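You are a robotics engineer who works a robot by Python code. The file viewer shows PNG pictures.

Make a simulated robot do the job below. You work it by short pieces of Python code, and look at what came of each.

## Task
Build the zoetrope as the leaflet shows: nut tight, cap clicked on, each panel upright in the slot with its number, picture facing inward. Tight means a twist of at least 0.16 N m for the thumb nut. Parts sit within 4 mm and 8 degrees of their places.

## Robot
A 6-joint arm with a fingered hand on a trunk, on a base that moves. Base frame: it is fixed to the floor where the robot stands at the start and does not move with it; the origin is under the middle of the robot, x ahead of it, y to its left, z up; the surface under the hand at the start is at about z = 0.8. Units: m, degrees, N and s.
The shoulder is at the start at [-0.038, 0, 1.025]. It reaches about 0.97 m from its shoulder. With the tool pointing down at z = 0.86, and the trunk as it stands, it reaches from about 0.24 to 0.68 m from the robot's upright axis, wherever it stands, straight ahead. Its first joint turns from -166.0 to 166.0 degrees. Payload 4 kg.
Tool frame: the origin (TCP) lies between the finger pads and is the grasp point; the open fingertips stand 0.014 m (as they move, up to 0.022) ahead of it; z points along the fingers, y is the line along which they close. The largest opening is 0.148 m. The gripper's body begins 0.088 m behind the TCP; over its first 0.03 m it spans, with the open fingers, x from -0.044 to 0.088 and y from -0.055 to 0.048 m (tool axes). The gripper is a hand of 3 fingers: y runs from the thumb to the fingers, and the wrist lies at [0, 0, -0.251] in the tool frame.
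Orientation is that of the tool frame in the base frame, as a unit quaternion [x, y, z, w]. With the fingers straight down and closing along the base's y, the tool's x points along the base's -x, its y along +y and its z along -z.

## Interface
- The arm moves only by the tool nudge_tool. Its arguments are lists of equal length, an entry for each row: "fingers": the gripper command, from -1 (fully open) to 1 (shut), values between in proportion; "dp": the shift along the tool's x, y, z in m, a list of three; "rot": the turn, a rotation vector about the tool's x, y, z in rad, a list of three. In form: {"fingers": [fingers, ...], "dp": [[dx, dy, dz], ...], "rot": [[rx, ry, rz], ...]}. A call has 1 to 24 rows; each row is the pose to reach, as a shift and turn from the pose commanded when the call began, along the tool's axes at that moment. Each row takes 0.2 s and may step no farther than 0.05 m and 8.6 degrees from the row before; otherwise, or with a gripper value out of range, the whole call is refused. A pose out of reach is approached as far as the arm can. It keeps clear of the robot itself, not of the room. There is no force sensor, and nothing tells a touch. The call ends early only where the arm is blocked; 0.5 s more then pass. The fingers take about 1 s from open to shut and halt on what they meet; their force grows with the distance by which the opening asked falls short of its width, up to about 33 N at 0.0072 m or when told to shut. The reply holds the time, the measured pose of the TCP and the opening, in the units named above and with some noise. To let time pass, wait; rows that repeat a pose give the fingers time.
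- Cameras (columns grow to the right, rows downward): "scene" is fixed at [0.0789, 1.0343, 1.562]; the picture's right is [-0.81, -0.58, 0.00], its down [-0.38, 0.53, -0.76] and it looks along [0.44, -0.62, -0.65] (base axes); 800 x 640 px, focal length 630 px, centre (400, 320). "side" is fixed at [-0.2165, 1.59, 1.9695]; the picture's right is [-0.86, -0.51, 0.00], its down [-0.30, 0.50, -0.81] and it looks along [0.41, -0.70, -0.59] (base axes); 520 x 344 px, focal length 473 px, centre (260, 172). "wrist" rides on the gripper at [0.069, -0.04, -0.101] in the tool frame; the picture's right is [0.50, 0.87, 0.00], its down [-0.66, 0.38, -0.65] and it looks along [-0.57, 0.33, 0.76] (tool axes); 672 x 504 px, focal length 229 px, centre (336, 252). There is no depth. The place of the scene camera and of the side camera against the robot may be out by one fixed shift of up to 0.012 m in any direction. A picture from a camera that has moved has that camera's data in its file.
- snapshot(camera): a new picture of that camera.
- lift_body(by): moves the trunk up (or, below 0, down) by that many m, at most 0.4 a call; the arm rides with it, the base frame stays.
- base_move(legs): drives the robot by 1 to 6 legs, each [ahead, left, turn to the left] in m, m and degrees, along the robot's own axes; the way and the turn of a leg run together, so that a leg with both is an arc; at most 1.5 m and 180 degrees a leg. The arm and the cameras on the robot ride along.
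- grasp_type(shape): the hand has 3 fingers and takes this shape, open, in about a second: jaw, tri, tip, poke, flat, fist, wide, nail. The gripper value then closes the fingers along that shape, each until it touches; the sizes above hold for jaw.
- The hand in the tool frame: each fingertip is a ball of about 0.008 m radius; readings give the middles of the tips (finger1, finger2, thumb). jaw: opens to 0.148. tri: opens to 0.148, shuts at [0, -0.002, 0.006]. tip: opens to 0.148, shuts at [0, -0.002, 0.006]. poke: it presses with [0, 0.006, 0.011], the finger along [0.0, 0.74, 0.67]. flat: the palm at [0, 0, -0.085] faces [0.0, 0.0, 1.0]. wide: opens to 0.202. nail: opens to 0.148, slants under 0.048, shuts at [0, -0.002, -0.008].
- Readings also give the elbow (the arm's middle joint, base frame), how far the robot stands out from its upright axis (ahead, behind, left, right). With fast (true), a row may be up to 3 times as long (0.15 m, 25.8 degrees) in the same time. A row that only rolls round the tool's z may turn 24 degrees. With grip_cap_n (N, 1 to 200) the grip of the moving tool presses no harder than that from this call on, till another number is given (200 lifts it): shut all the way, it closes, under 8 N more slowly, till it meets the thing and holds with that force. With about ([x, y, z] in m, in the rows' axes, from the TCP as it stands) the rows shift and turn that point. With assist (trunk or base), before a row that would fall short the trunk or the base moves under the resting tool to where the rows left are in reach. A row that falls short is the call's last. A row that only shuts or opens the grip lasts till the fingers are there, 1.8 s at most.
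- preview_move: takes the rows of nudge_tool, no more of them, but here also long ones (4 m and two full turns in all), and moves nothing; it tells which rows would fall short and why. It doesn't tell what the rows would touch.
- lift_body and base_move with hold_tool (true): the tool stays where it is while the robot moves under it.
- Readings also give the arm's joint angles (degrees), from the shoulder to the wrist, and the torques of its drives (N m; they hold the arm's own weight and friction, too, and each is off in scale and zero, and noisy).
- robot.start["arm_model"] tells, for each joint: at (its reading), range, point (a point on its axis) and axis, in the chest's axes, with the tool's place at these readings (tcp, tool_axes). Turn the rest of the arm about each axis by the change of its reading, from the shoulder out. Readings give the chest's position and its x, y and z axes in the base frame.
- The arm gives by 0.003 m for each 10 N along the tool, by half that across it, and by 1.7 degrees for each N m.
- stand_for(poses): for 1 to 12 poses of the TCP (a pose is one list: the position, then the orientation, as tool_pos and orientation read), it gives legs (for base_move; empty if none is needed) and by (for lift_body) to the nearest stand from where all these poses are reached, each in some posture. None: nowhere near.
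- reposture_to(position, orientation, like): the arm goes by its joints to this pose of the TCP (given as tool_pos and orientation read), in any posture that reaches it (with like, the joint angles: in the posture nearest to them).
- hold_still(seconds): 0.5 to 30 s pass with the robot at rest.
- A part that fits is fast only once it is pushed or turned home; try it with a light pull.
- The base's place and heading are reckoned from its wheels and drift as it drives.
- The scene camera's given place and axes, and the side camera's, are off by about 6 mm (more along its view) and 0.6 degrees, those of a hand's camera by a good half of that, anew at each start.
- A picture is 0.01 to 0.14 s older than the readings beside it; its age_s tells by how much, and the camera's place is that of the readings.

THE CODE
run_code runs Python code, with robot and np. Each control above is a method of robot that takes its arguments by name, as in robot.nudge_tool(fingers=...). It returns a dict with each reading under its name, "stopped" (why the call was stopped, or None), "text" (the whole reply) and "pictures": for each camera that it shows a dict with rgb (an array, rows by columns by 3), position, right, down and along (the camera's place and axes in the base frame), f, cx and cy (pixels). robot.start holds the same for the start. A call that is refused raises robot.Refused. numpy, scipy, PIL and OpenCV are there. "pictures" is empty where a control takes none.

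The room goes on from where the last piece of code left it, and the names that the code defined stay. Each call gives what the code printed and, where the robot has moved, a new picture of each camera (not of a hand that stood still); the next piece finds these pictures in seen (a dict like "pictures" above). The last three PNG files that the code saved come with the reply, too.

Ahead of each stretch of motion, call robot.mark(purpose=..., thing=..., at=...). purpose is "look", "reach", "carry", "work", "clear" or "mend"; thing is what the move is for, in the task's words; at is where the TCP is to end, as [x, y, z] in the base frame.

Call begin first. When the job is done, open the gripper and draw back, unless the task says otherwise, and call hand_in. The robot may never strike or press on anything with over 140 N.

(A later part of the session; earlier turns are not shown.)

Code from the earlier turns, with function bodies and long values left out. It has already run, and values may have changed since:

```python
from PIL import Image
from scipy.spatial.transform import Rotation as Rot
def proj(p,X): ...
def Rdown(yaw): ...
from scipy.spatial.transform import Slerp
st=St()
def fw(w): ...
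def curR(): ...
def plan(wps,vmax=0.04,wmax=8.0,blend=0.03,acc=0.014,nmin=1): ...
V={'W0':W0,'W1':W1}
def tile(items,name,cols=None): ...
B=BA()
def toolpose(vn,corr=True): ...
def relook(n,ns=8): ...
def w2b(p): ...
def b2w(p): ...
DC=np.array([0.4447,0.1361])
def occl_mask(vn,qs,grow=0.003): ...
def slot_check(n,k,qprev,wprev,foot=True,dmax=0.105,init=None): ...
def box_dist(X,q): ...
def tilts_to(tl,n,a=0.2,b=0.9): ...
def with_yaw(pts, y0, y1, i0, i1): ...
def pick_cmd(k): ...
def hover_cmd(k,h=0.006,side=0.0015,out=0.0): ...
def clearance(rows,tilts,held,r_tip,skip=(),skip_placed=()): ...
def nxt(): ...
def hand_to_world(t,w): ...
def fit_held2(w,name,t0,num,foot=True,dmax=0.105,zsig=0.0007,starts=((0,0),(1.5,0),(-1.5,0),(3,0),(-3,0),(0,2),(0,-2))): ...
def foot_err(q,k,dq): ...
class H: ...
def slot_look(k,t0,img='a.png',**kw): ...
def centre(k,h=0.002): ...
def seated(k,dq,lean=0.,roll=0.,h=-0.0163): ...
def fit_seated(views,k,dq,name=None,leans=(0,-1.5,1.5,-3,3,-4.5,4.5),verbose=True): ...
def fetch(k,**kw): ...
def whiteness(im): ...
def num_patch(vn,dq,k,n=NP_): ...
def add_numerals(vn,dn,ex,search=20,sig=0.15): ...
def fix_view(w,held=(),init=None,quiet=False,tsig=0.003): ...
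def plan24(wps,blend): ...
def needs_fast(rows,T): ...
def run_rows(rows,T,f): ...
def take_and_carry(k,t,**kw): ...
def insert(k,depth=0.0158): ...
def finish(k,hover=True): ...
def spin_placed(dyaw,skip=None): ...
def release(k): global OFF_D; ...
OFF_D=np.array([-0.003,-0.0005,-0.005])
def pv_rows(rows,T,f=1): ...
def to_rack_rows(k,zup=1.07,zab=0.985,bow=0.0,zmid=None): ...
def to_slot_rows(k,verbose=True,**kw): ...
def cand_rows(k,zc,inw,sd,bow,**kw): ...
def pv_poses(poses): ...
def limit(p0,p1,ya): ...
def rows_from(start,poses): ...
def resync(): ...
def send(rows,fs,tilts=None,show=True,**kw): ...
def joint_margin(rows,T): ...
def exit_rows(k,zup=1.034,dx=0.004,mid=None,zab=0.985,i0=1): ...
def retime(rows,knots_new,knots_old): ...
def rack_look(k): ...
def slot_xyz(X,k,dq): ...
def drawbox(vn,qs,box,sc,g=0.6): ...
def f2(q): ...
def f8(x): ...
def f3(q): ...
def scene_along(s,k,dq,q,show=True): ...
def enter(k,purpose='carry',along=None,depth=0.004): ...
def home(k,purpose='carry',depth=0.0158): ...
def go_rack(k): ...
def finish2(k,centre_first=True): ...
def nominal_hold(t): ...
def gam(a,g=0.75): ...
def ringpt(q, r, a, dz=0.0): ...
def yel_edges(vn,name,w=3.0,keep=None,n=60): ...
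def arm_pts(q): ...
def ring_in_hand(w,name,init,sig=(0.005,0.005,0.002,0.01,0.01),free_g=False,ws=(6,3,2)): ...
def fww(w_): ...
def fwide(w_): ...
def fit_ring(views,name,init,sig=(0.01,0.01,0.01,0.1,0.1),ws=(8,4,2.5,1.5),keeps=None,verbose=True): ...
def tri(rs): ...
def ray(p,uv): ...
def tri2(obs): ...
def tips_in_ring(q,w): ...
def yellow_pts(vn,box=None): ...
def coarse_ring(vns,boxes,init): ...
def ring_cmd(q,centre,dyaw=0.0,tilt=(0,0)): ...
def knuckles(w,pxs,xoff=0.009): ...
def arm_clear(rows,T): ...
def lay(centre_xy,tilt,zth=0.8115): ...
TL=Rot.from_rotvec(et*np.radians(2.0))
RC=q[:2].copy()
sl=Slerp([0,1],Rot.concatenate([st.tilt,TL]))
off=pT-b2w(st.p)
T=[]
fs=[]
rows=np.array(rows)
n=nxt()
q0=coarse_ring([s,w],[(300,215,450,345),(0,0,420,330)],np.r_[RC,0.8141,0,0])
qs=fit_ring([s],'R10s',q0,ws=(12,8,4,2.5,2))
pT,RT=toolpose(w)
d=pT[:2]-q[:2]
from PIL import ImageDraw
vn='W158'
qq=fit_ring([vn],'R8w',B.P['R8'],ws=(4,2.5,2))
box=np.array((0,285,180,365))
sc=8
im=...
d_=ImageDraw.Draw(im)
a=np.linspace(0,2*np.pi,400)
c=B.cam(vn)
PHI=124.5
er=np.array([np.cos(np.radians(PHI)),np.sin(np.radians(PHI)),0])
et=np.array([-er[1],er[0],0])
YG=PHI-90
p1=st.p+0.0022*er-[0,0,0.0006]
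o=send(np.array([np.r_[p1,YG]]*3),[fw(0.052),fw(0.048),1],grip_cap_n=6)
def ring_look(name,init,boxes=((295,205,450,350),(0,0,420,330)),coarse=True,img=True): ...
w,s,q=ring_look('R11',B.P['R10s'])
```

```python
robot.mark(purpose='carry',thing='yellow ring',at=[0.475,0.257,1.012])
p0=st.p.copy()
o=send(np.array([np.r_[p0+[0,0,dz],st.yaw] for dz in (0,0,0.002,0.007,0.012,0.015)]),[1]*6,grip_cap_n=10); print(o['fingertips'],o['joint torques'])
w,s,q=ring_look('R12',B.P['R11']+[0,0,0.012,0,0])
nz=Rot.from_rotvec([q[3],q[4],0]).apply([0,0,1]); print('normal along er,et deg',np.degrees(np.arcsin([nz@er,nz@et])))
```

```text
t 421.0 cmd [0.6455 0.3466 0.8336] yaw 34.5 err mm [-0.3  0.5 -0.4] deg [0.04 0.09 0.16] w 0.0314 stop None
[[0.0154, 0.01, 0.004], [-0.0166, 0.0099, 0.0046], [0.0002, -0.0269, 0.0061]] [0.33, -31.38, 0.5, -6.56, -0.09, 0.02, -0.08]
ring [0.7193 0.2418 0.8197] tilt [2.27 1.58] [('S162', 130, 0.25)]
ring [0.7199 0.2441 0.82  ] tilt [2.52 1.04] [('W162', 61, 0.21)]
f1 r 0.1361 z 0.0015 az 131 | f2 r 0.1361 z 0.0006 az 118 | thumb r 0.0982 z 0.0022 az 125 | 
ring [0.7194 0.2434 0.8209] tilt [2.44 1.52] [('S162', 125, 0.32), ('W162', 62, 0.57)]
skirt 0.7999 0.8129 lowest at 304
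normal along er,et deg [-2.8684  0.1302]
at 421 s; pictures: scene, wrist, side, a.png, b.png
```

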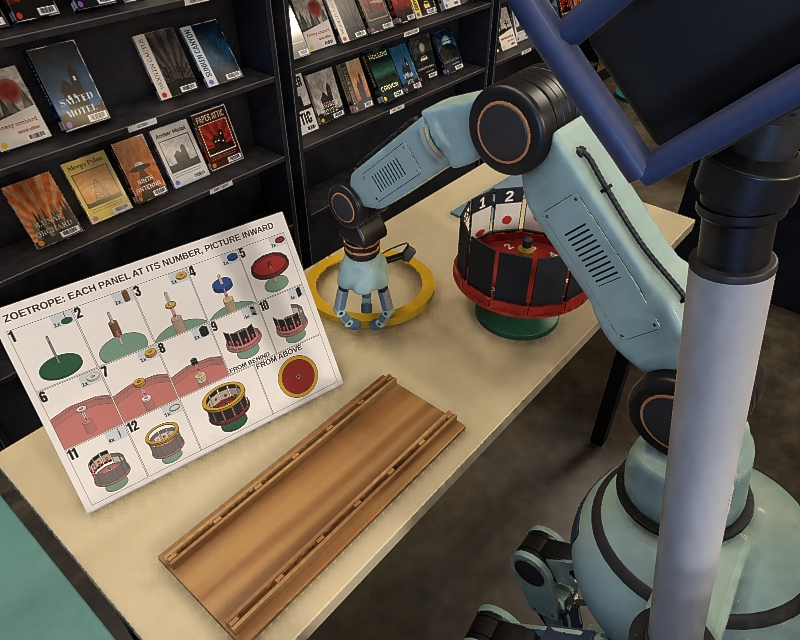

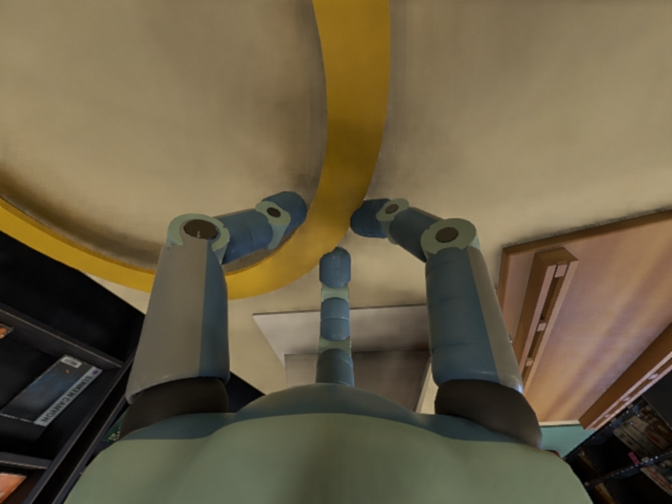

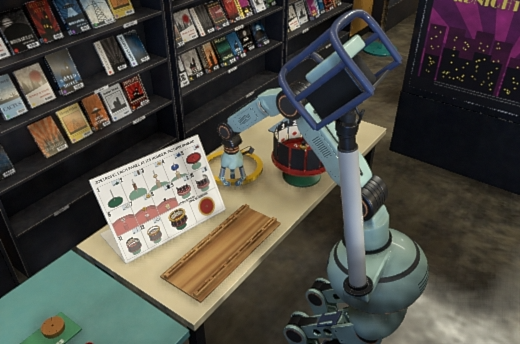

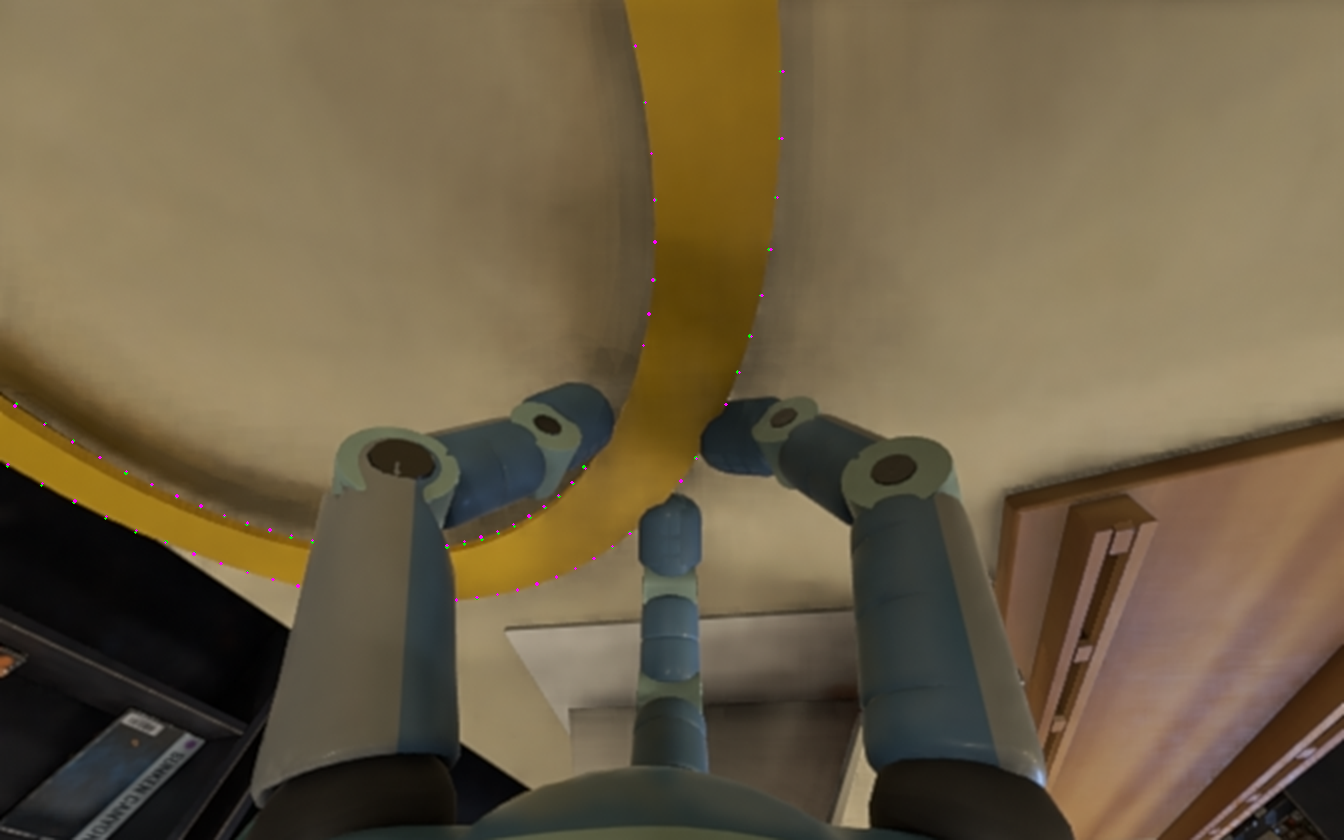

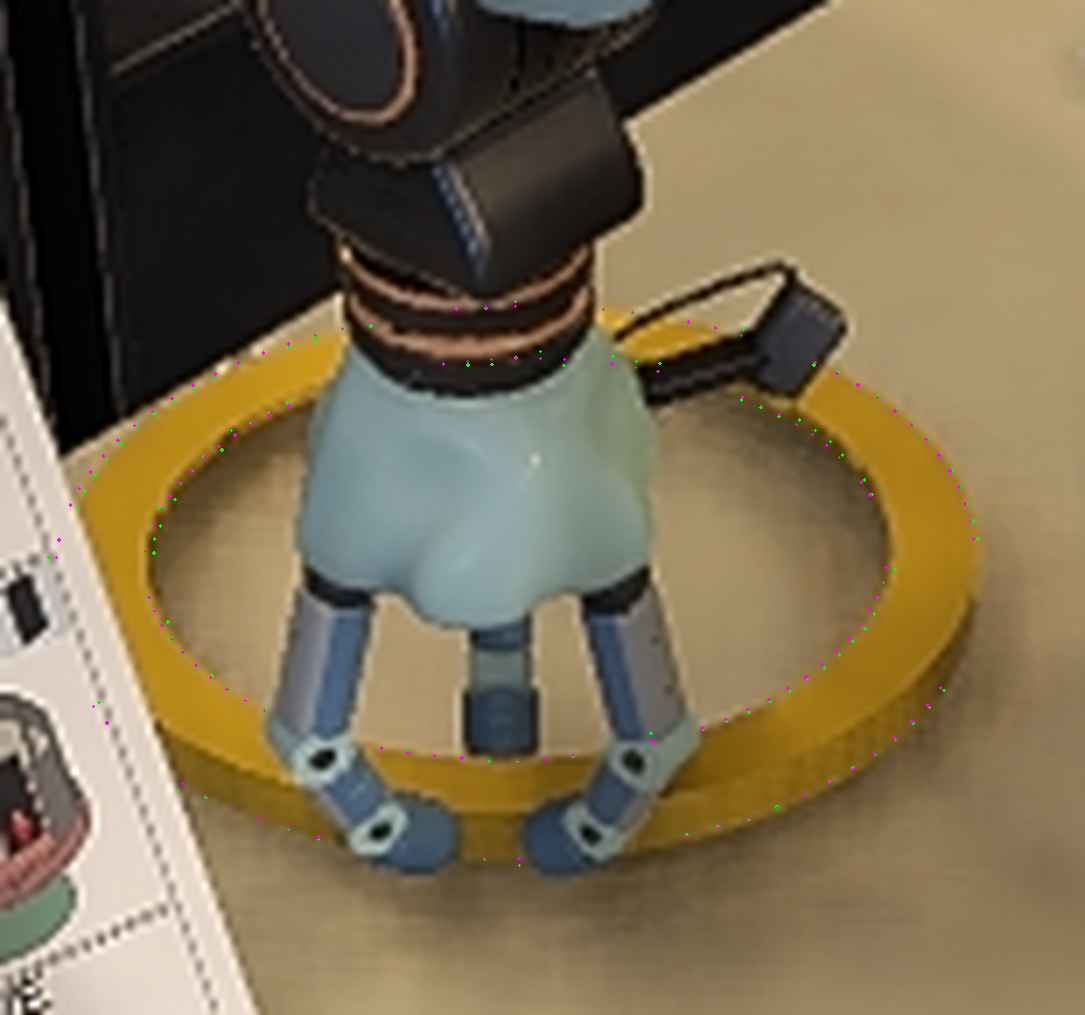

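```python
TL2=Rot.from_rotvec(et*np.radians(-2.0)); sl=Slerp([0,1],Rot.concatenate([st.tilt,TL2])); p2=np.r_[p0[:2]-0.0003*er[:2],0.8163]
robot.mark(purpose='mend',thing='yellow ring',at=[float(v) for v in p2])
rows=np.array([np.r_[p0[:2],z,st.yaw] for z in (0.829,0.8235,0.8205,0.8195)]+[np.r_[p2[:2],z,st.yaw] for z in (0.818,0.8163)])
o=send(rows,[1,1,1,fw(0.046),fw(0.046),fw(0.046)],tilts=[st.tilt]*4+[sl(0.5),TL2]); print(o['fingertips'])
n=nxt(); w,s=relook(n)
qs=fit_ring([s],'R13s',B.P['R11s'],sig=(0.005,0.005,0.0003,1e-3,1e-3),ws=(8,4,2.5,2))
qw=fit_ring([w],'R13w',np.r_[qs[:2]+[0.002,0],0.8141,0,0],sig=(0.005,0.005,0.003,0.002,0.002),ws=(16,10,6,4,2.5,2)); tips_in_ring(qw,w); pT,RT=toolpose(w); print(pT,b2w(st.p))
d=pT[:2]-qw[:2]; print('hand radius %.4f az %.1f  yaw+90 %.1f'%(np.linalg.norm(d),np.degrees(np.arctan2(d[1],d[0])),st.yaw+90))
Image.fromarray(B.draw(w,np.array((0,0,672,420)),2)).save('a.png')
```

```text
t 423.2 cmd [0.6457 0.3464 0.8163] yaw 34.5 err mm [ 0.1 -0.3  0.3] deg [0.05 0.35 0.2 ] w 0.047 stop None
[[0.0272, 0.0161, 0.0062], [-0.026, 0.0149, 0.0057], [-0.0004, -0.0309, 0.0064]]
ring [0.7177 0.2437 0.8147] tilt [-0.05 -0.12] [('S163', 142, 0.21)]
ring [0.7195 0.242  0.8143] tilt [-0.04 -0.06] [('W163', 54, 0.24)]
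f1 r 0.1445 z -0.0039 az 136 | f2 r 0.1430 z -0.0036 az 114 | thumb r 0.0949 z -0.0060 az 124 | 
[0.6481 0.3452 0.8157] [0.648  0.3448 0.8163]
hand radius 0.1255 az 124.7  yaw+90 124.5
at 423 s; pictures: scene, wrist, side, a.png
```

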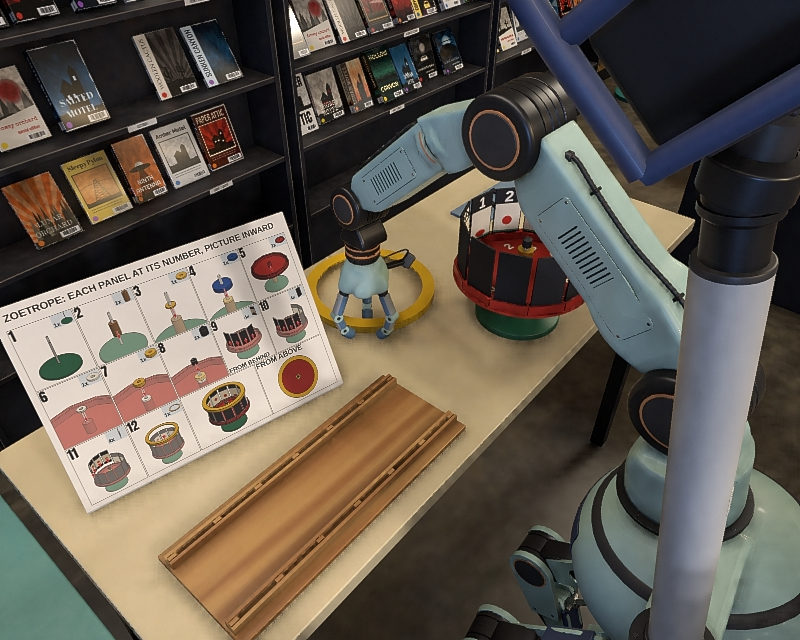

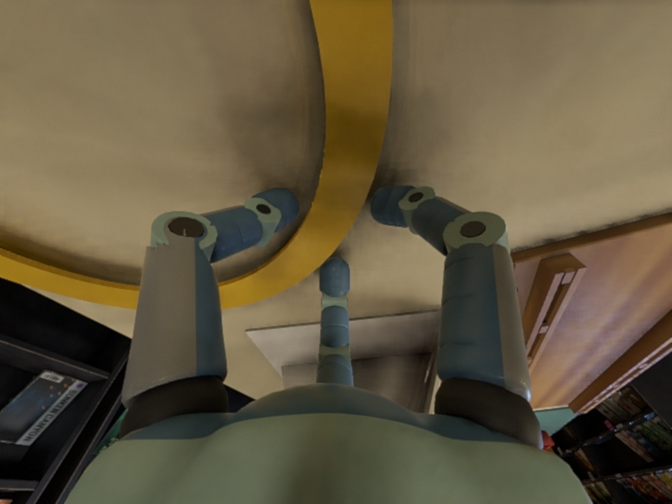

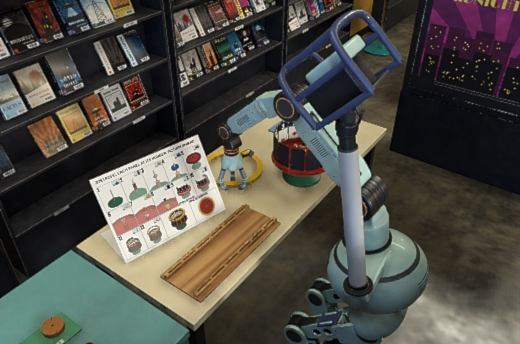

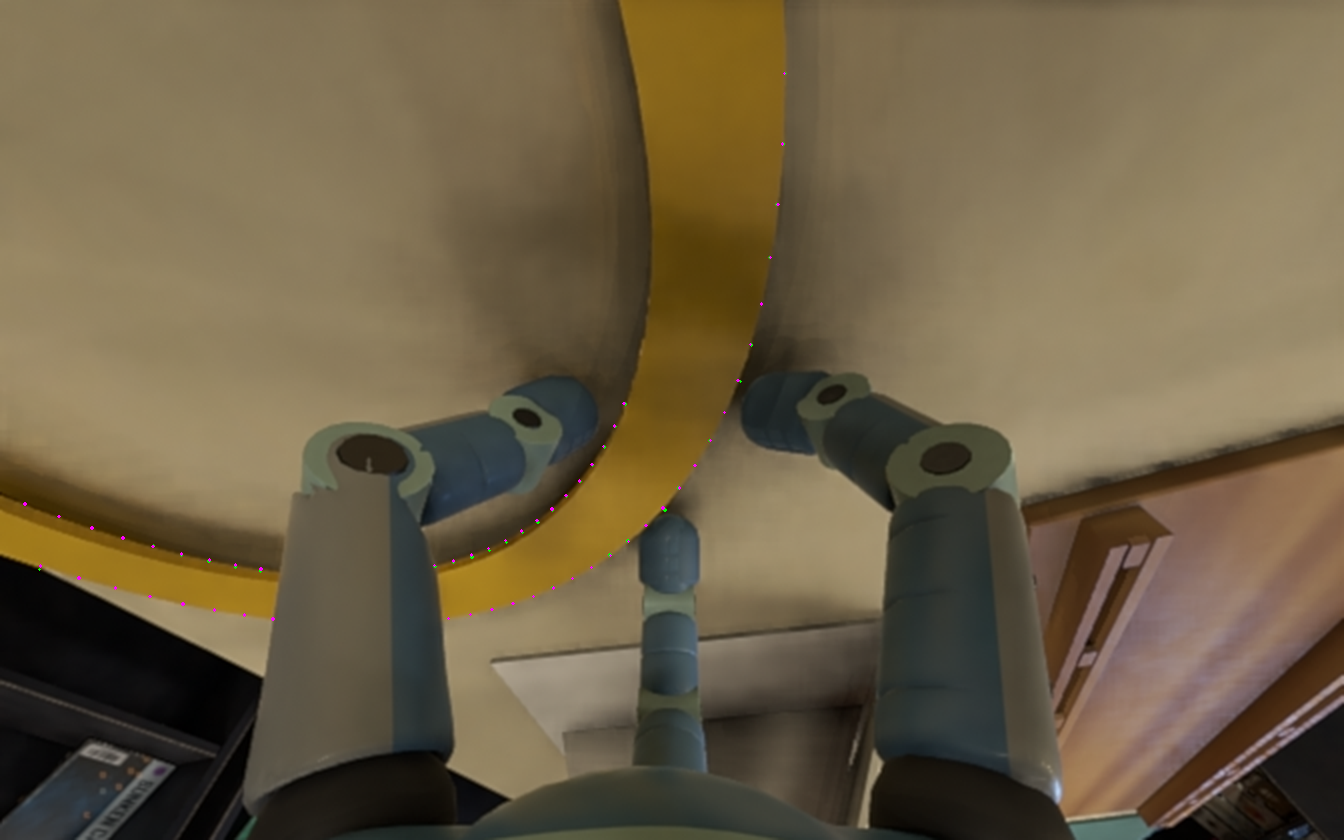

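```python
p2=st.p-0.0015*er+[0,0,0.0003]
robot.mark(purpose='reach',thing='yellow ring',at=[float(v) for v in p2])
o=send(np.array([np.r_[p2,st.yaw]]*2),[fw(0.042),1],grip_cap_n=9); print(o['fingertips'])
w,s,q=ring_look('R14',B.P['R13s'])
if np.degrees(np.hypot(q[3],q[4]))<3:
    robot.mark(purpose='carry',thing='yellow ring',at=[0.475,0.257,1.012])
    o=send(np.array([np.r_[p2+[0,0,dz],st.yaw] for dz in (0.002,0.008,0.016,0.022,0.025)]),[1]*5); print(o['fingertips'],o['joint torques'])
    w,s,q=ring_look('R15',B.P['R14']+[0,0,0.02,0,0])
nz=Rot.from_rotvec([q[3],q[4],0]).apply([0,0,1]); print('normal along er,et deg',np.degrees(np.arcsin([nz@er,nz@et])))
```

```text
t 424.5 cmd [0.6466 0.3451 0.8166] yaw 34.5 err mm [ 0.9  0.4 -0.2] deg [0.05 0.35 0.2 ] w 0.0316 stop None
[[0.0183, 0.0107, 0.0052], [-0.0181, 0.0107, 0.0041], [-0.0001, -0.0253, 0.0055]]
ring [0.718  0.2433 0.8143] tilt [-0.07 -0.16] [('S164', 136, 0.22)]
ring [0.72   0.2431 0.8138] tilt [-0.03 -0.12] [('W164', 52, 0.19)]
f1 r 0.1355 z -0.0025 az 133 | f2 r 0.1353 z -0.0016 az 117 | thumb r 0.0982 z -0.0044 az 125 | 
ring [0.7188 0.2427 0.8139] tilt [ 0.02 -0.39] [('S164', 136, 0.26), ('W164', 49, 0.28)]
skirt 0.7985 0.8003 lowest at 183
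t 426.0 cmd [0.6466 0.3451 0.8416] yaw 34.5 err mm [-0.4 -0.1  0. ] deg [ 0.01  0.1  -0.06] w 0.0306 stop None
[[0.0157, 0.0087, 0.0036], [-0.016, 0.0095, 0.0035], [0.0, -0.0265, 0.0067]] [0.43, -30.42, 0.43, -6.66, 0.07, 0.06, -0.09]
ring [0.7191 0.2427 0.8284] tilt [4.61 3.94] [('S165', 124, 0.3)]
ring [0.7213 0.2424 0.8274] tilt [4.78 3.37] [('W165', 59, 0.19)]
f1 r 0.1352 z -0.0029 az 132 | f2 r 0.1356 z -0.0029 az 118 | thumb r 0.0987 z -0.0037 az 125 | 
ring [0.7212 0.2421 0.8276] tilt [4.73 3.43] [('S165', 114, 0.37), ('W165', 59, 0.19)]
skirt 0.8000 0.8264 lowest at 304
normal along er,et deg [-5.838  -0.1481]
at 426 s; pictures: scene, wrist, side, a.png, b.png
```

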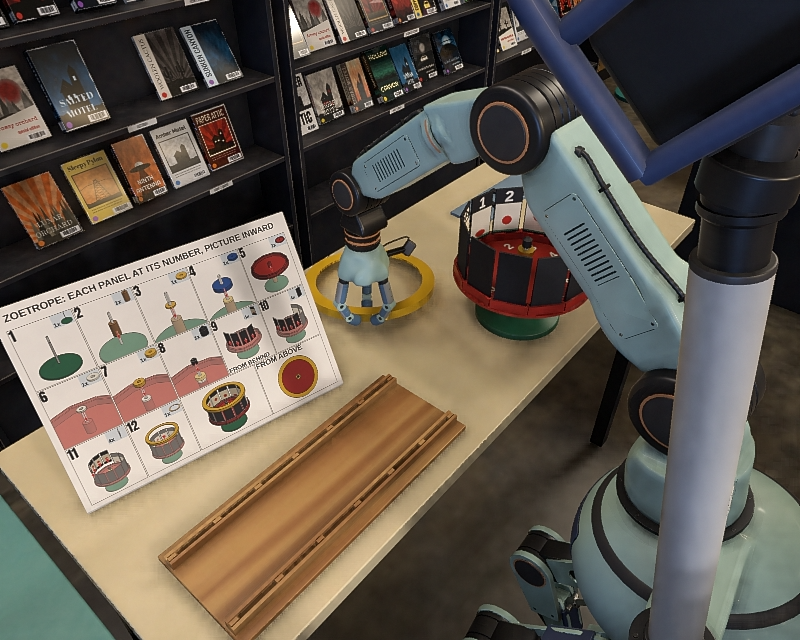

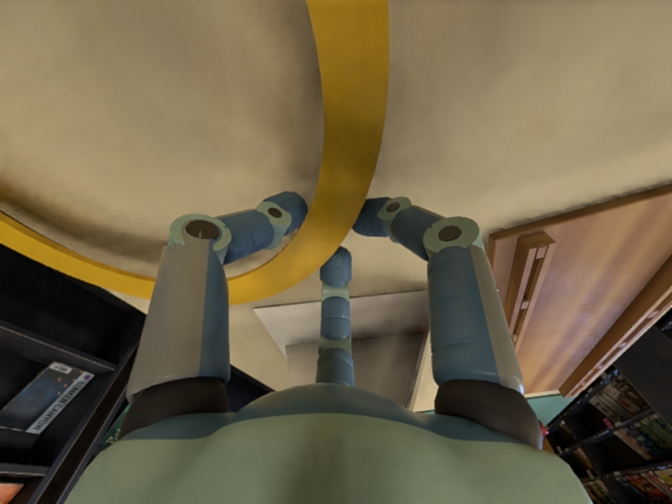

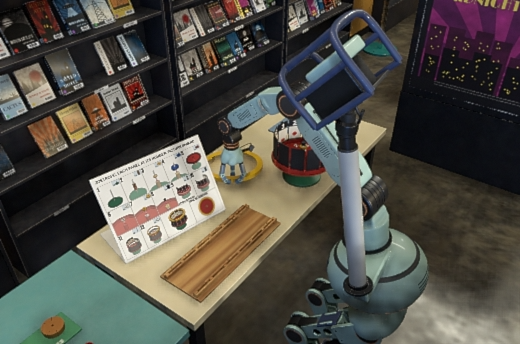

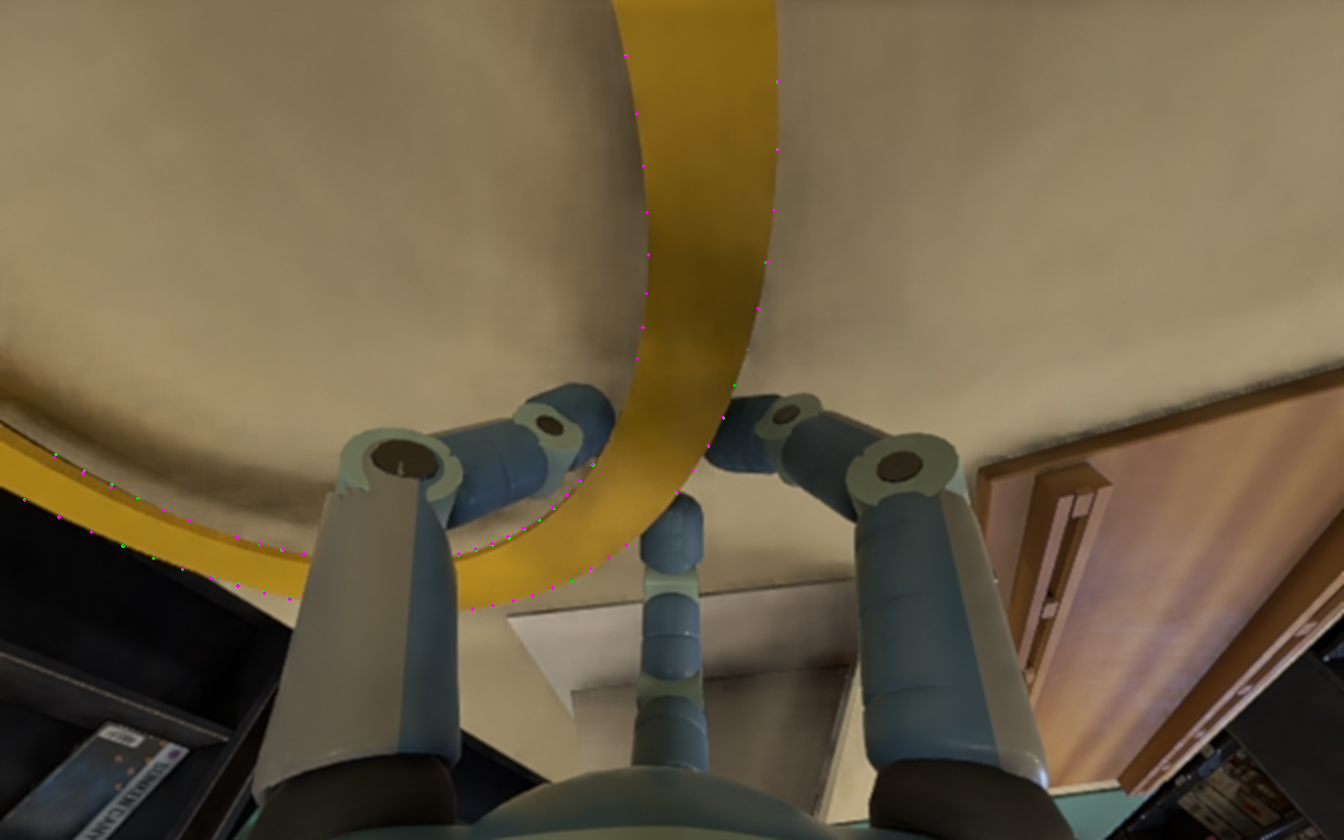

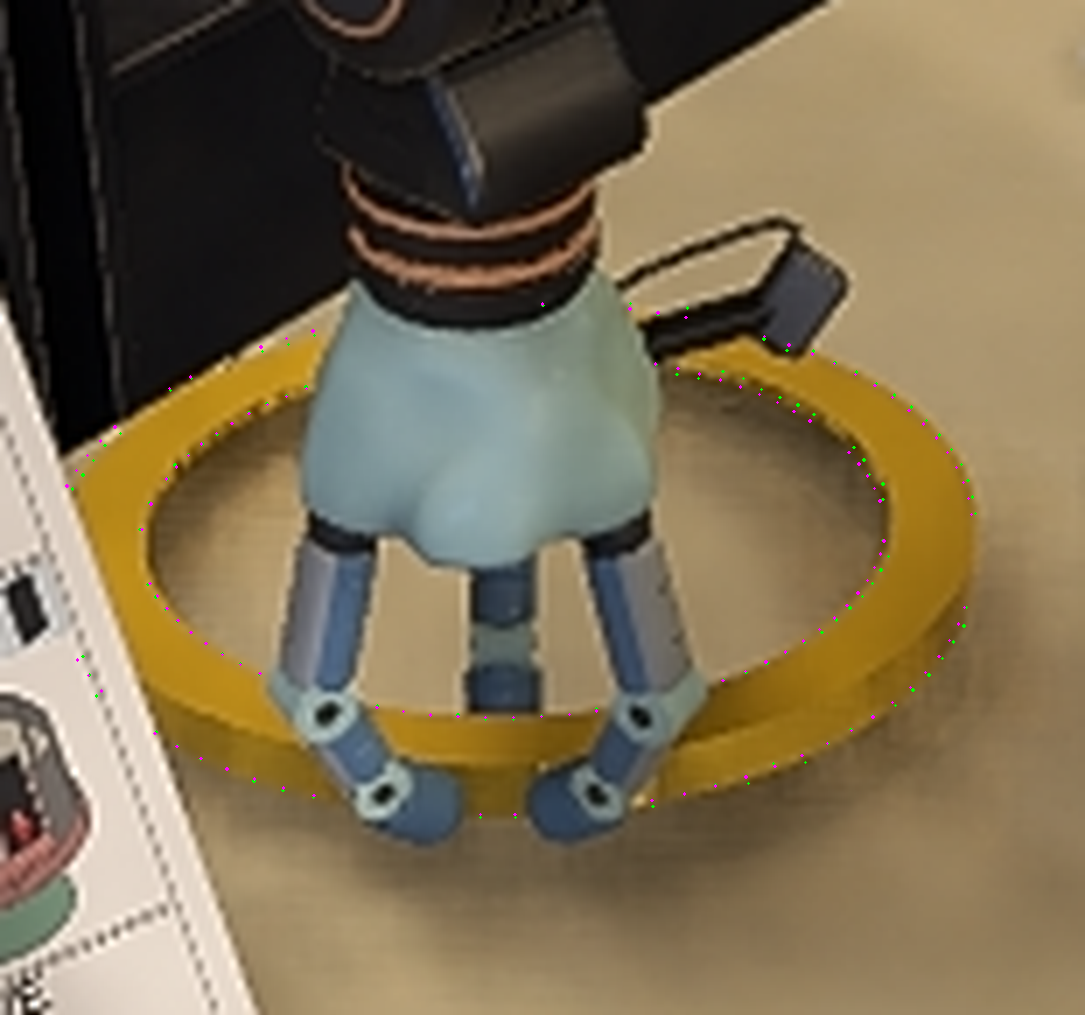

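```python
def lean_about_pinch(deg,lift=0.0,n=4,**kw):
    dR=Rot.from_rotvec(et*np.radians(deg)); piv=st.p+curR().apply([0,-0.005,0.005]); fr=np.array({4:[0.15,0.5,0.85,1],3:[0.3,0.8,1],5:[0.1,0.35,0.65,0.9,1]}[n])
    rows=np.array([np.r_[piv+Rot.from_rotvec(et*np.radians(deg*f)).apply(st.p-piv)+[0,0,lift*f],st.yaw] for f in fr]); T=[Rot.from_rotvec(et*np.radians(deg*f))*st.tilt for f in fr]
    print(arm_clear(rows,T)[-1]); assert pv_rows(rows,T).startswith('every')
    return send(rows,[1]*len(rows),tilts=T,**kw)
robot.mark(purpose='carry',thing='yellow ring',at=[0.475,0.257,1.012])
o=lean_about_pinch(10,grip_cap_n=12); print(o['fingertips'],o['joint torques'])
w,s,q=ring_look('R16',B.P['R15'])
nz=Rot.from_rotvec([q[3],q[4],0]).apply([0,0,1]); print('normal along er,et deg',np.degrees(np.arcsin([nz@er,nz@et])))
```

```text
[   0.167    0.085    0.951    0.098   -8.158   41.536 -122.76 ]
t 427.3 cmd [0.6461 0.3458 0.8407] yaw 34.5 err mm [-0.2  0.4 -0.9] deg [0.19 0.02 0.02] w 0.0299 stop None
[[0.0157, 0.0087, 0.0036], [-0.0158, 0.0096, 0.0039], [0.0, -0.0265, 0.0067]] [0.45, -28.86, 0.49, -6.45, -0.16, -0.02, -0.05]
ring [0.7155 0.2464 0.8535] tilt [-3.1  -2.69] [('S166', 128, 0.17)]
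ring [0.7196 0.2424 0.8499] tilt [-3.04 -3.3 ] [('W166', 55, 0.29)]
f1 r 0.1356 z -0.0031 az 131 | f2 r 0.1365 z -0.0039 az 118 | thumb r 0.0994 z -0.0042 az 124 | 
ring [0.7185 0.2422 0.8503] tilt [-3.21 -3.32] [('S166', 124, 0.23), ('W166', 49, 0.69)]
skirt 0.8254 0.8463 lowest at 137
normal along er,et deg [4.5241 0.9198]
at 427 s; pictures: scene, wrist, side, a.png, b.png
```

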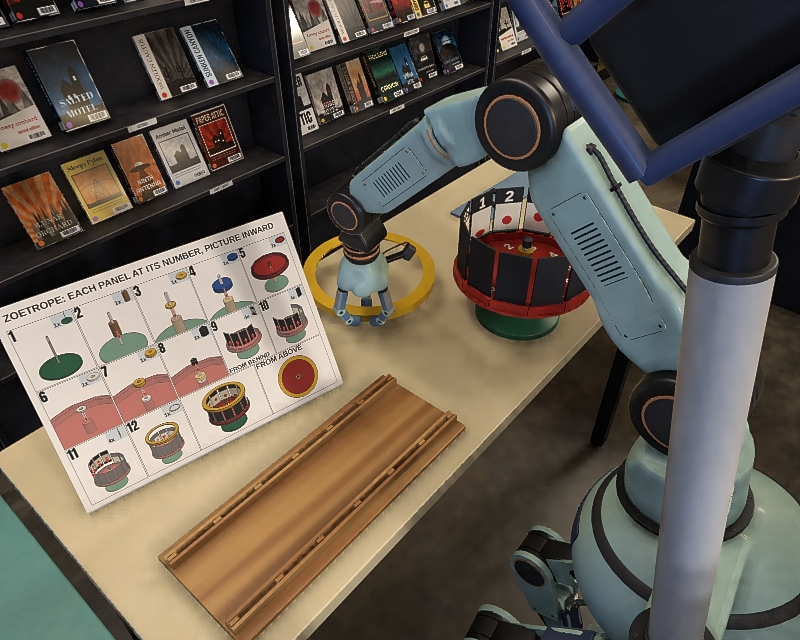

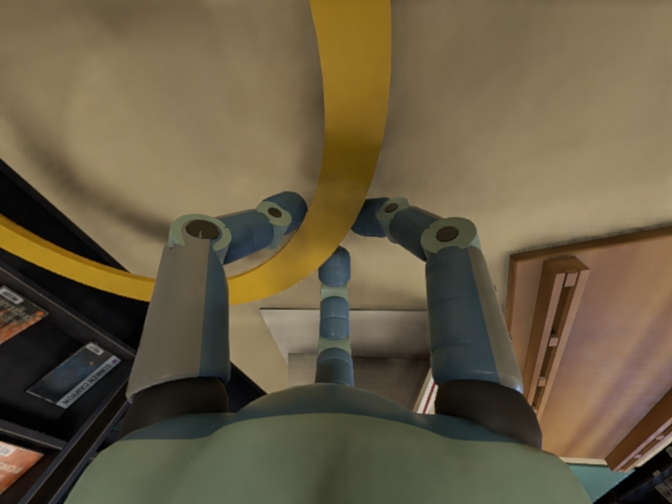

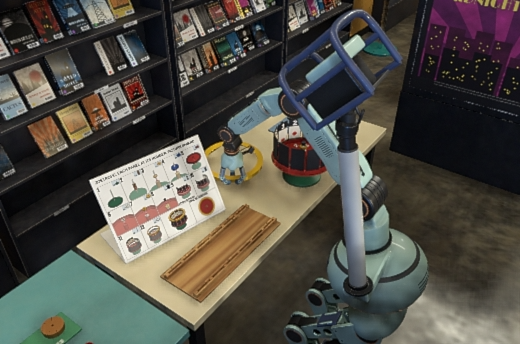

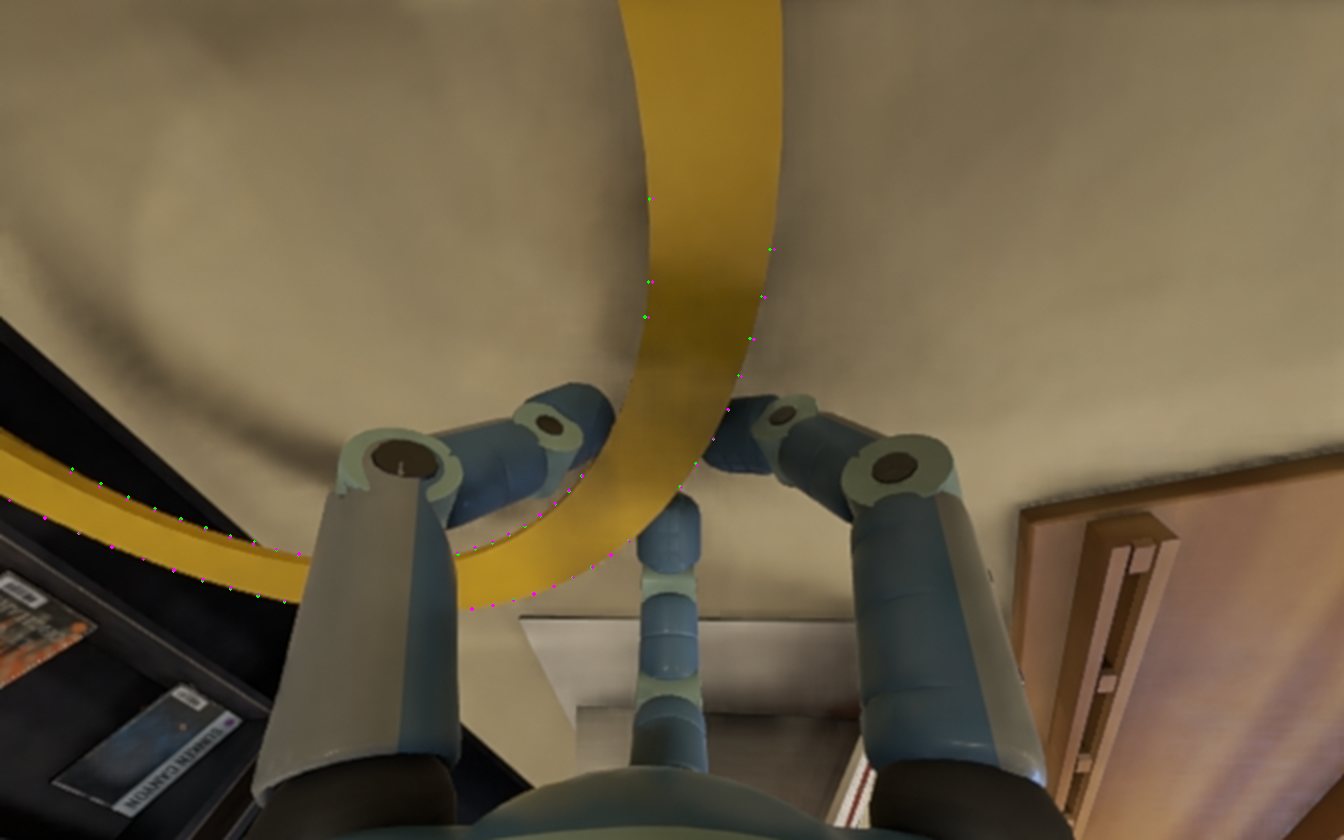

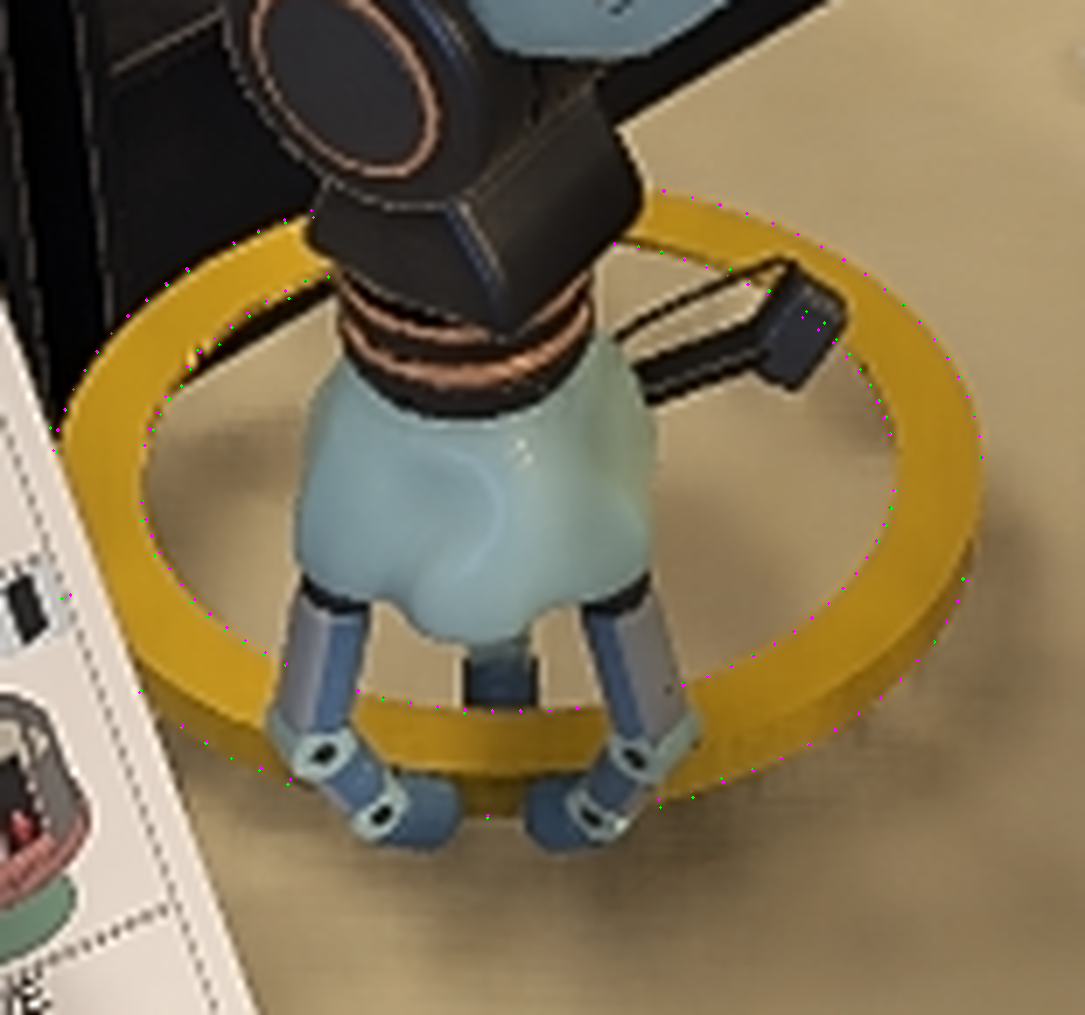

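```python
q=B.P['R16'].copy(); q[:3]=(q[:3]+B.P['R16w'][:3])/2
pT,RT=toolpose(w); off_now=pT-b2w(st.p); print(off_now,OFF_D)
DYAW=90.3-124.5; c0=q[:3]; c1=np.r_[DC,1.037]
# path of the ring's middle, with its turn
class _S: pass
sv=(st.p.copy(),st.yaw); st.p=c0.copy(); st.yaw=0.0
path=plan([(np.r_[c0[:2]+[0.004,0],1.062],-6.0),(np.r_[DC+0.1*(c0[:2]-DC),1.058],DYAW*0.95),(c1,DYAW)],0.032,8.0,[0.035,0.02],0.009)
st.p,st.yaw=sv
rows=[];T=[]
for i,r in enumerate(path):
    f=np.clip((i+1)/6,0,1); pn,ya,tl=ring_cmd(q,r[:3],r[3],q[3:]*(1-f)); rows.append(np.r_[pn,ya]); T.append(tl)
rows=np.array(rows); gap=np.linalg.norm(path[:,:2]-DC,axis=1)-0.13-0.1266
print(np.round(np.c_[path,gap,rows],3)); ac=arm_clear(rows,T); print(ac[:,:4].min(0),ac[-1],joint_margin(rows,T),needs_fast(rows,T)); txt=pv_rows(rows,T); print(len(rows),txt[:120])
```

```text
[-0.0001  0.002   0.0004] [-0.0002  0.0008  0.0003]
[[  0.719   0.242   0.859  -0.251   0.038   0.647   0.346   0.851  34.259]
 [  0.72    0.242   0.877  -0.752   0.038   0.648   0.347   0.871  33.768]
 [  0.72    0.242   0.903  -1.504   0.039   0.65    0.348   0.899  33.026]
 [  0.721   0.242   0.935  -2.395   0.039   0.652   0.349   0.932  32.146]
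 [  0.721   0.242   0.966  -3.286   0.04    0.654   0.35    0.965  31.265]
 [  0.722   0.242   0.998  -4.178   0.04    0.656   0.351   0.998  30.386]
 [  0.722   0.242   1.029  -5.076   0.041   0.658   0.352   1.03   29.487]
 [  0.711   0.238   1.056  -7.141   0.028   0.651   0.349   1.057  27.423]
 [  0.682   0.227   1.061 -10.319  -0.002   0.628   0.342   1.062  24.244]
 [  0.653   0.216   1.061 -13.425  -0.034   0.605   0.333   1.061  21.138]
 [  0.623   0.204   1.06  -16.531  -0.065   0.582   0.324   1.061  18.033]
 [  0.594   0.193   1.06  -19.637  -0.097   0.559   0.315   1.06   14.927]
 [  0.564   0.182   1.059 -22.743  -0.128   0.536   0.305   1.06   11.821]
 [  0.535   0.171   1.059 -25.849  -0.16    0.513   0.295   1.059   8.715]
 [  0.506   0.159   1.059 -28.954  -0.191   0.491   0.285   1.059   5.609]
 [  0.479   0.149   1.057 -31.678  -0.22    0.47    0.276   1.057   2.886]
 [  0.461   0.142   1.049 -33.184  -0.239   0.455   0.269   1.05    1.379]
 [  0.45    0.138   1.041 -33.865  -0.251   0.446   0.264   1.042   0.699]
 [  0.445   0.136   1.037 -34.2    -0.257   0.441   0.262   1.037   0.364]]
[0.117 0.086 0.961 0.099] [   0.117    0.136    1.146    0.327    1.086   64.574 -115.047] (np.float64(15.5), np.float64(47.1)) False
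19 every row is in reach
fingertips at the last pose, as now bent (base frame): [[0.425, 0.271, 1.033], [0.457, 0.272, 1.03
at 427 s; pictures: scene, wrist, side
```

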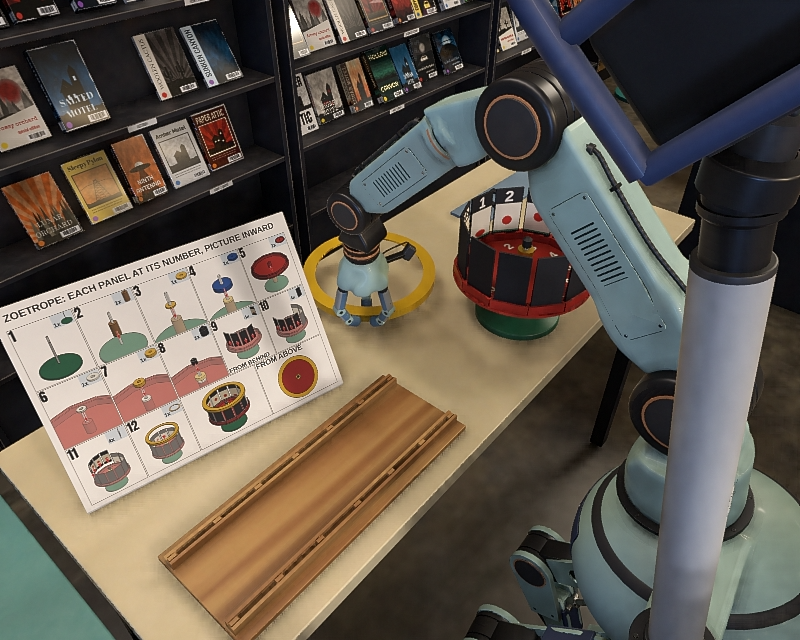

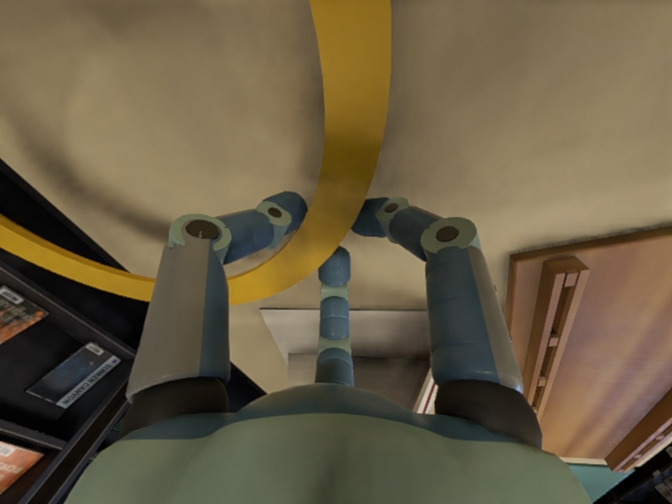

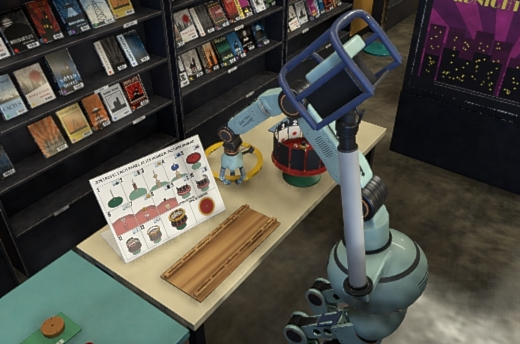

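```python
robot.mark(purpose='carry',thing='yellow ring',at=[float(v) for v in rows[-1][:3]])
o=send(rows,[1]*len(rows),tilts=T); assert not o['stopped']; print(o['fingertips'],o['joint angles'])
n=nxt(); w,s=relook(n)
tile([(gam(V[s]['f32']),(435,150,625,350),6)],'b.png')
```

```text
t 431.5 cmd [0.441  0.2624 1.0374] yaw 0.4 err mm [ 0.6  0.9 -0.7] deg [ 0.16 -0.2   0.33] w 0.0306 stop None
[[0.0154, 0.0086, 0.0043], [-0.0156, 0.009, 0.0035], [0.0003, -0.0257, 0.006]] [24.9, -8.7, 0.0, 113.7, 1.3, 64.4, -115.4]
at 431 s; pictures: scene, wrist, side, b.png
```

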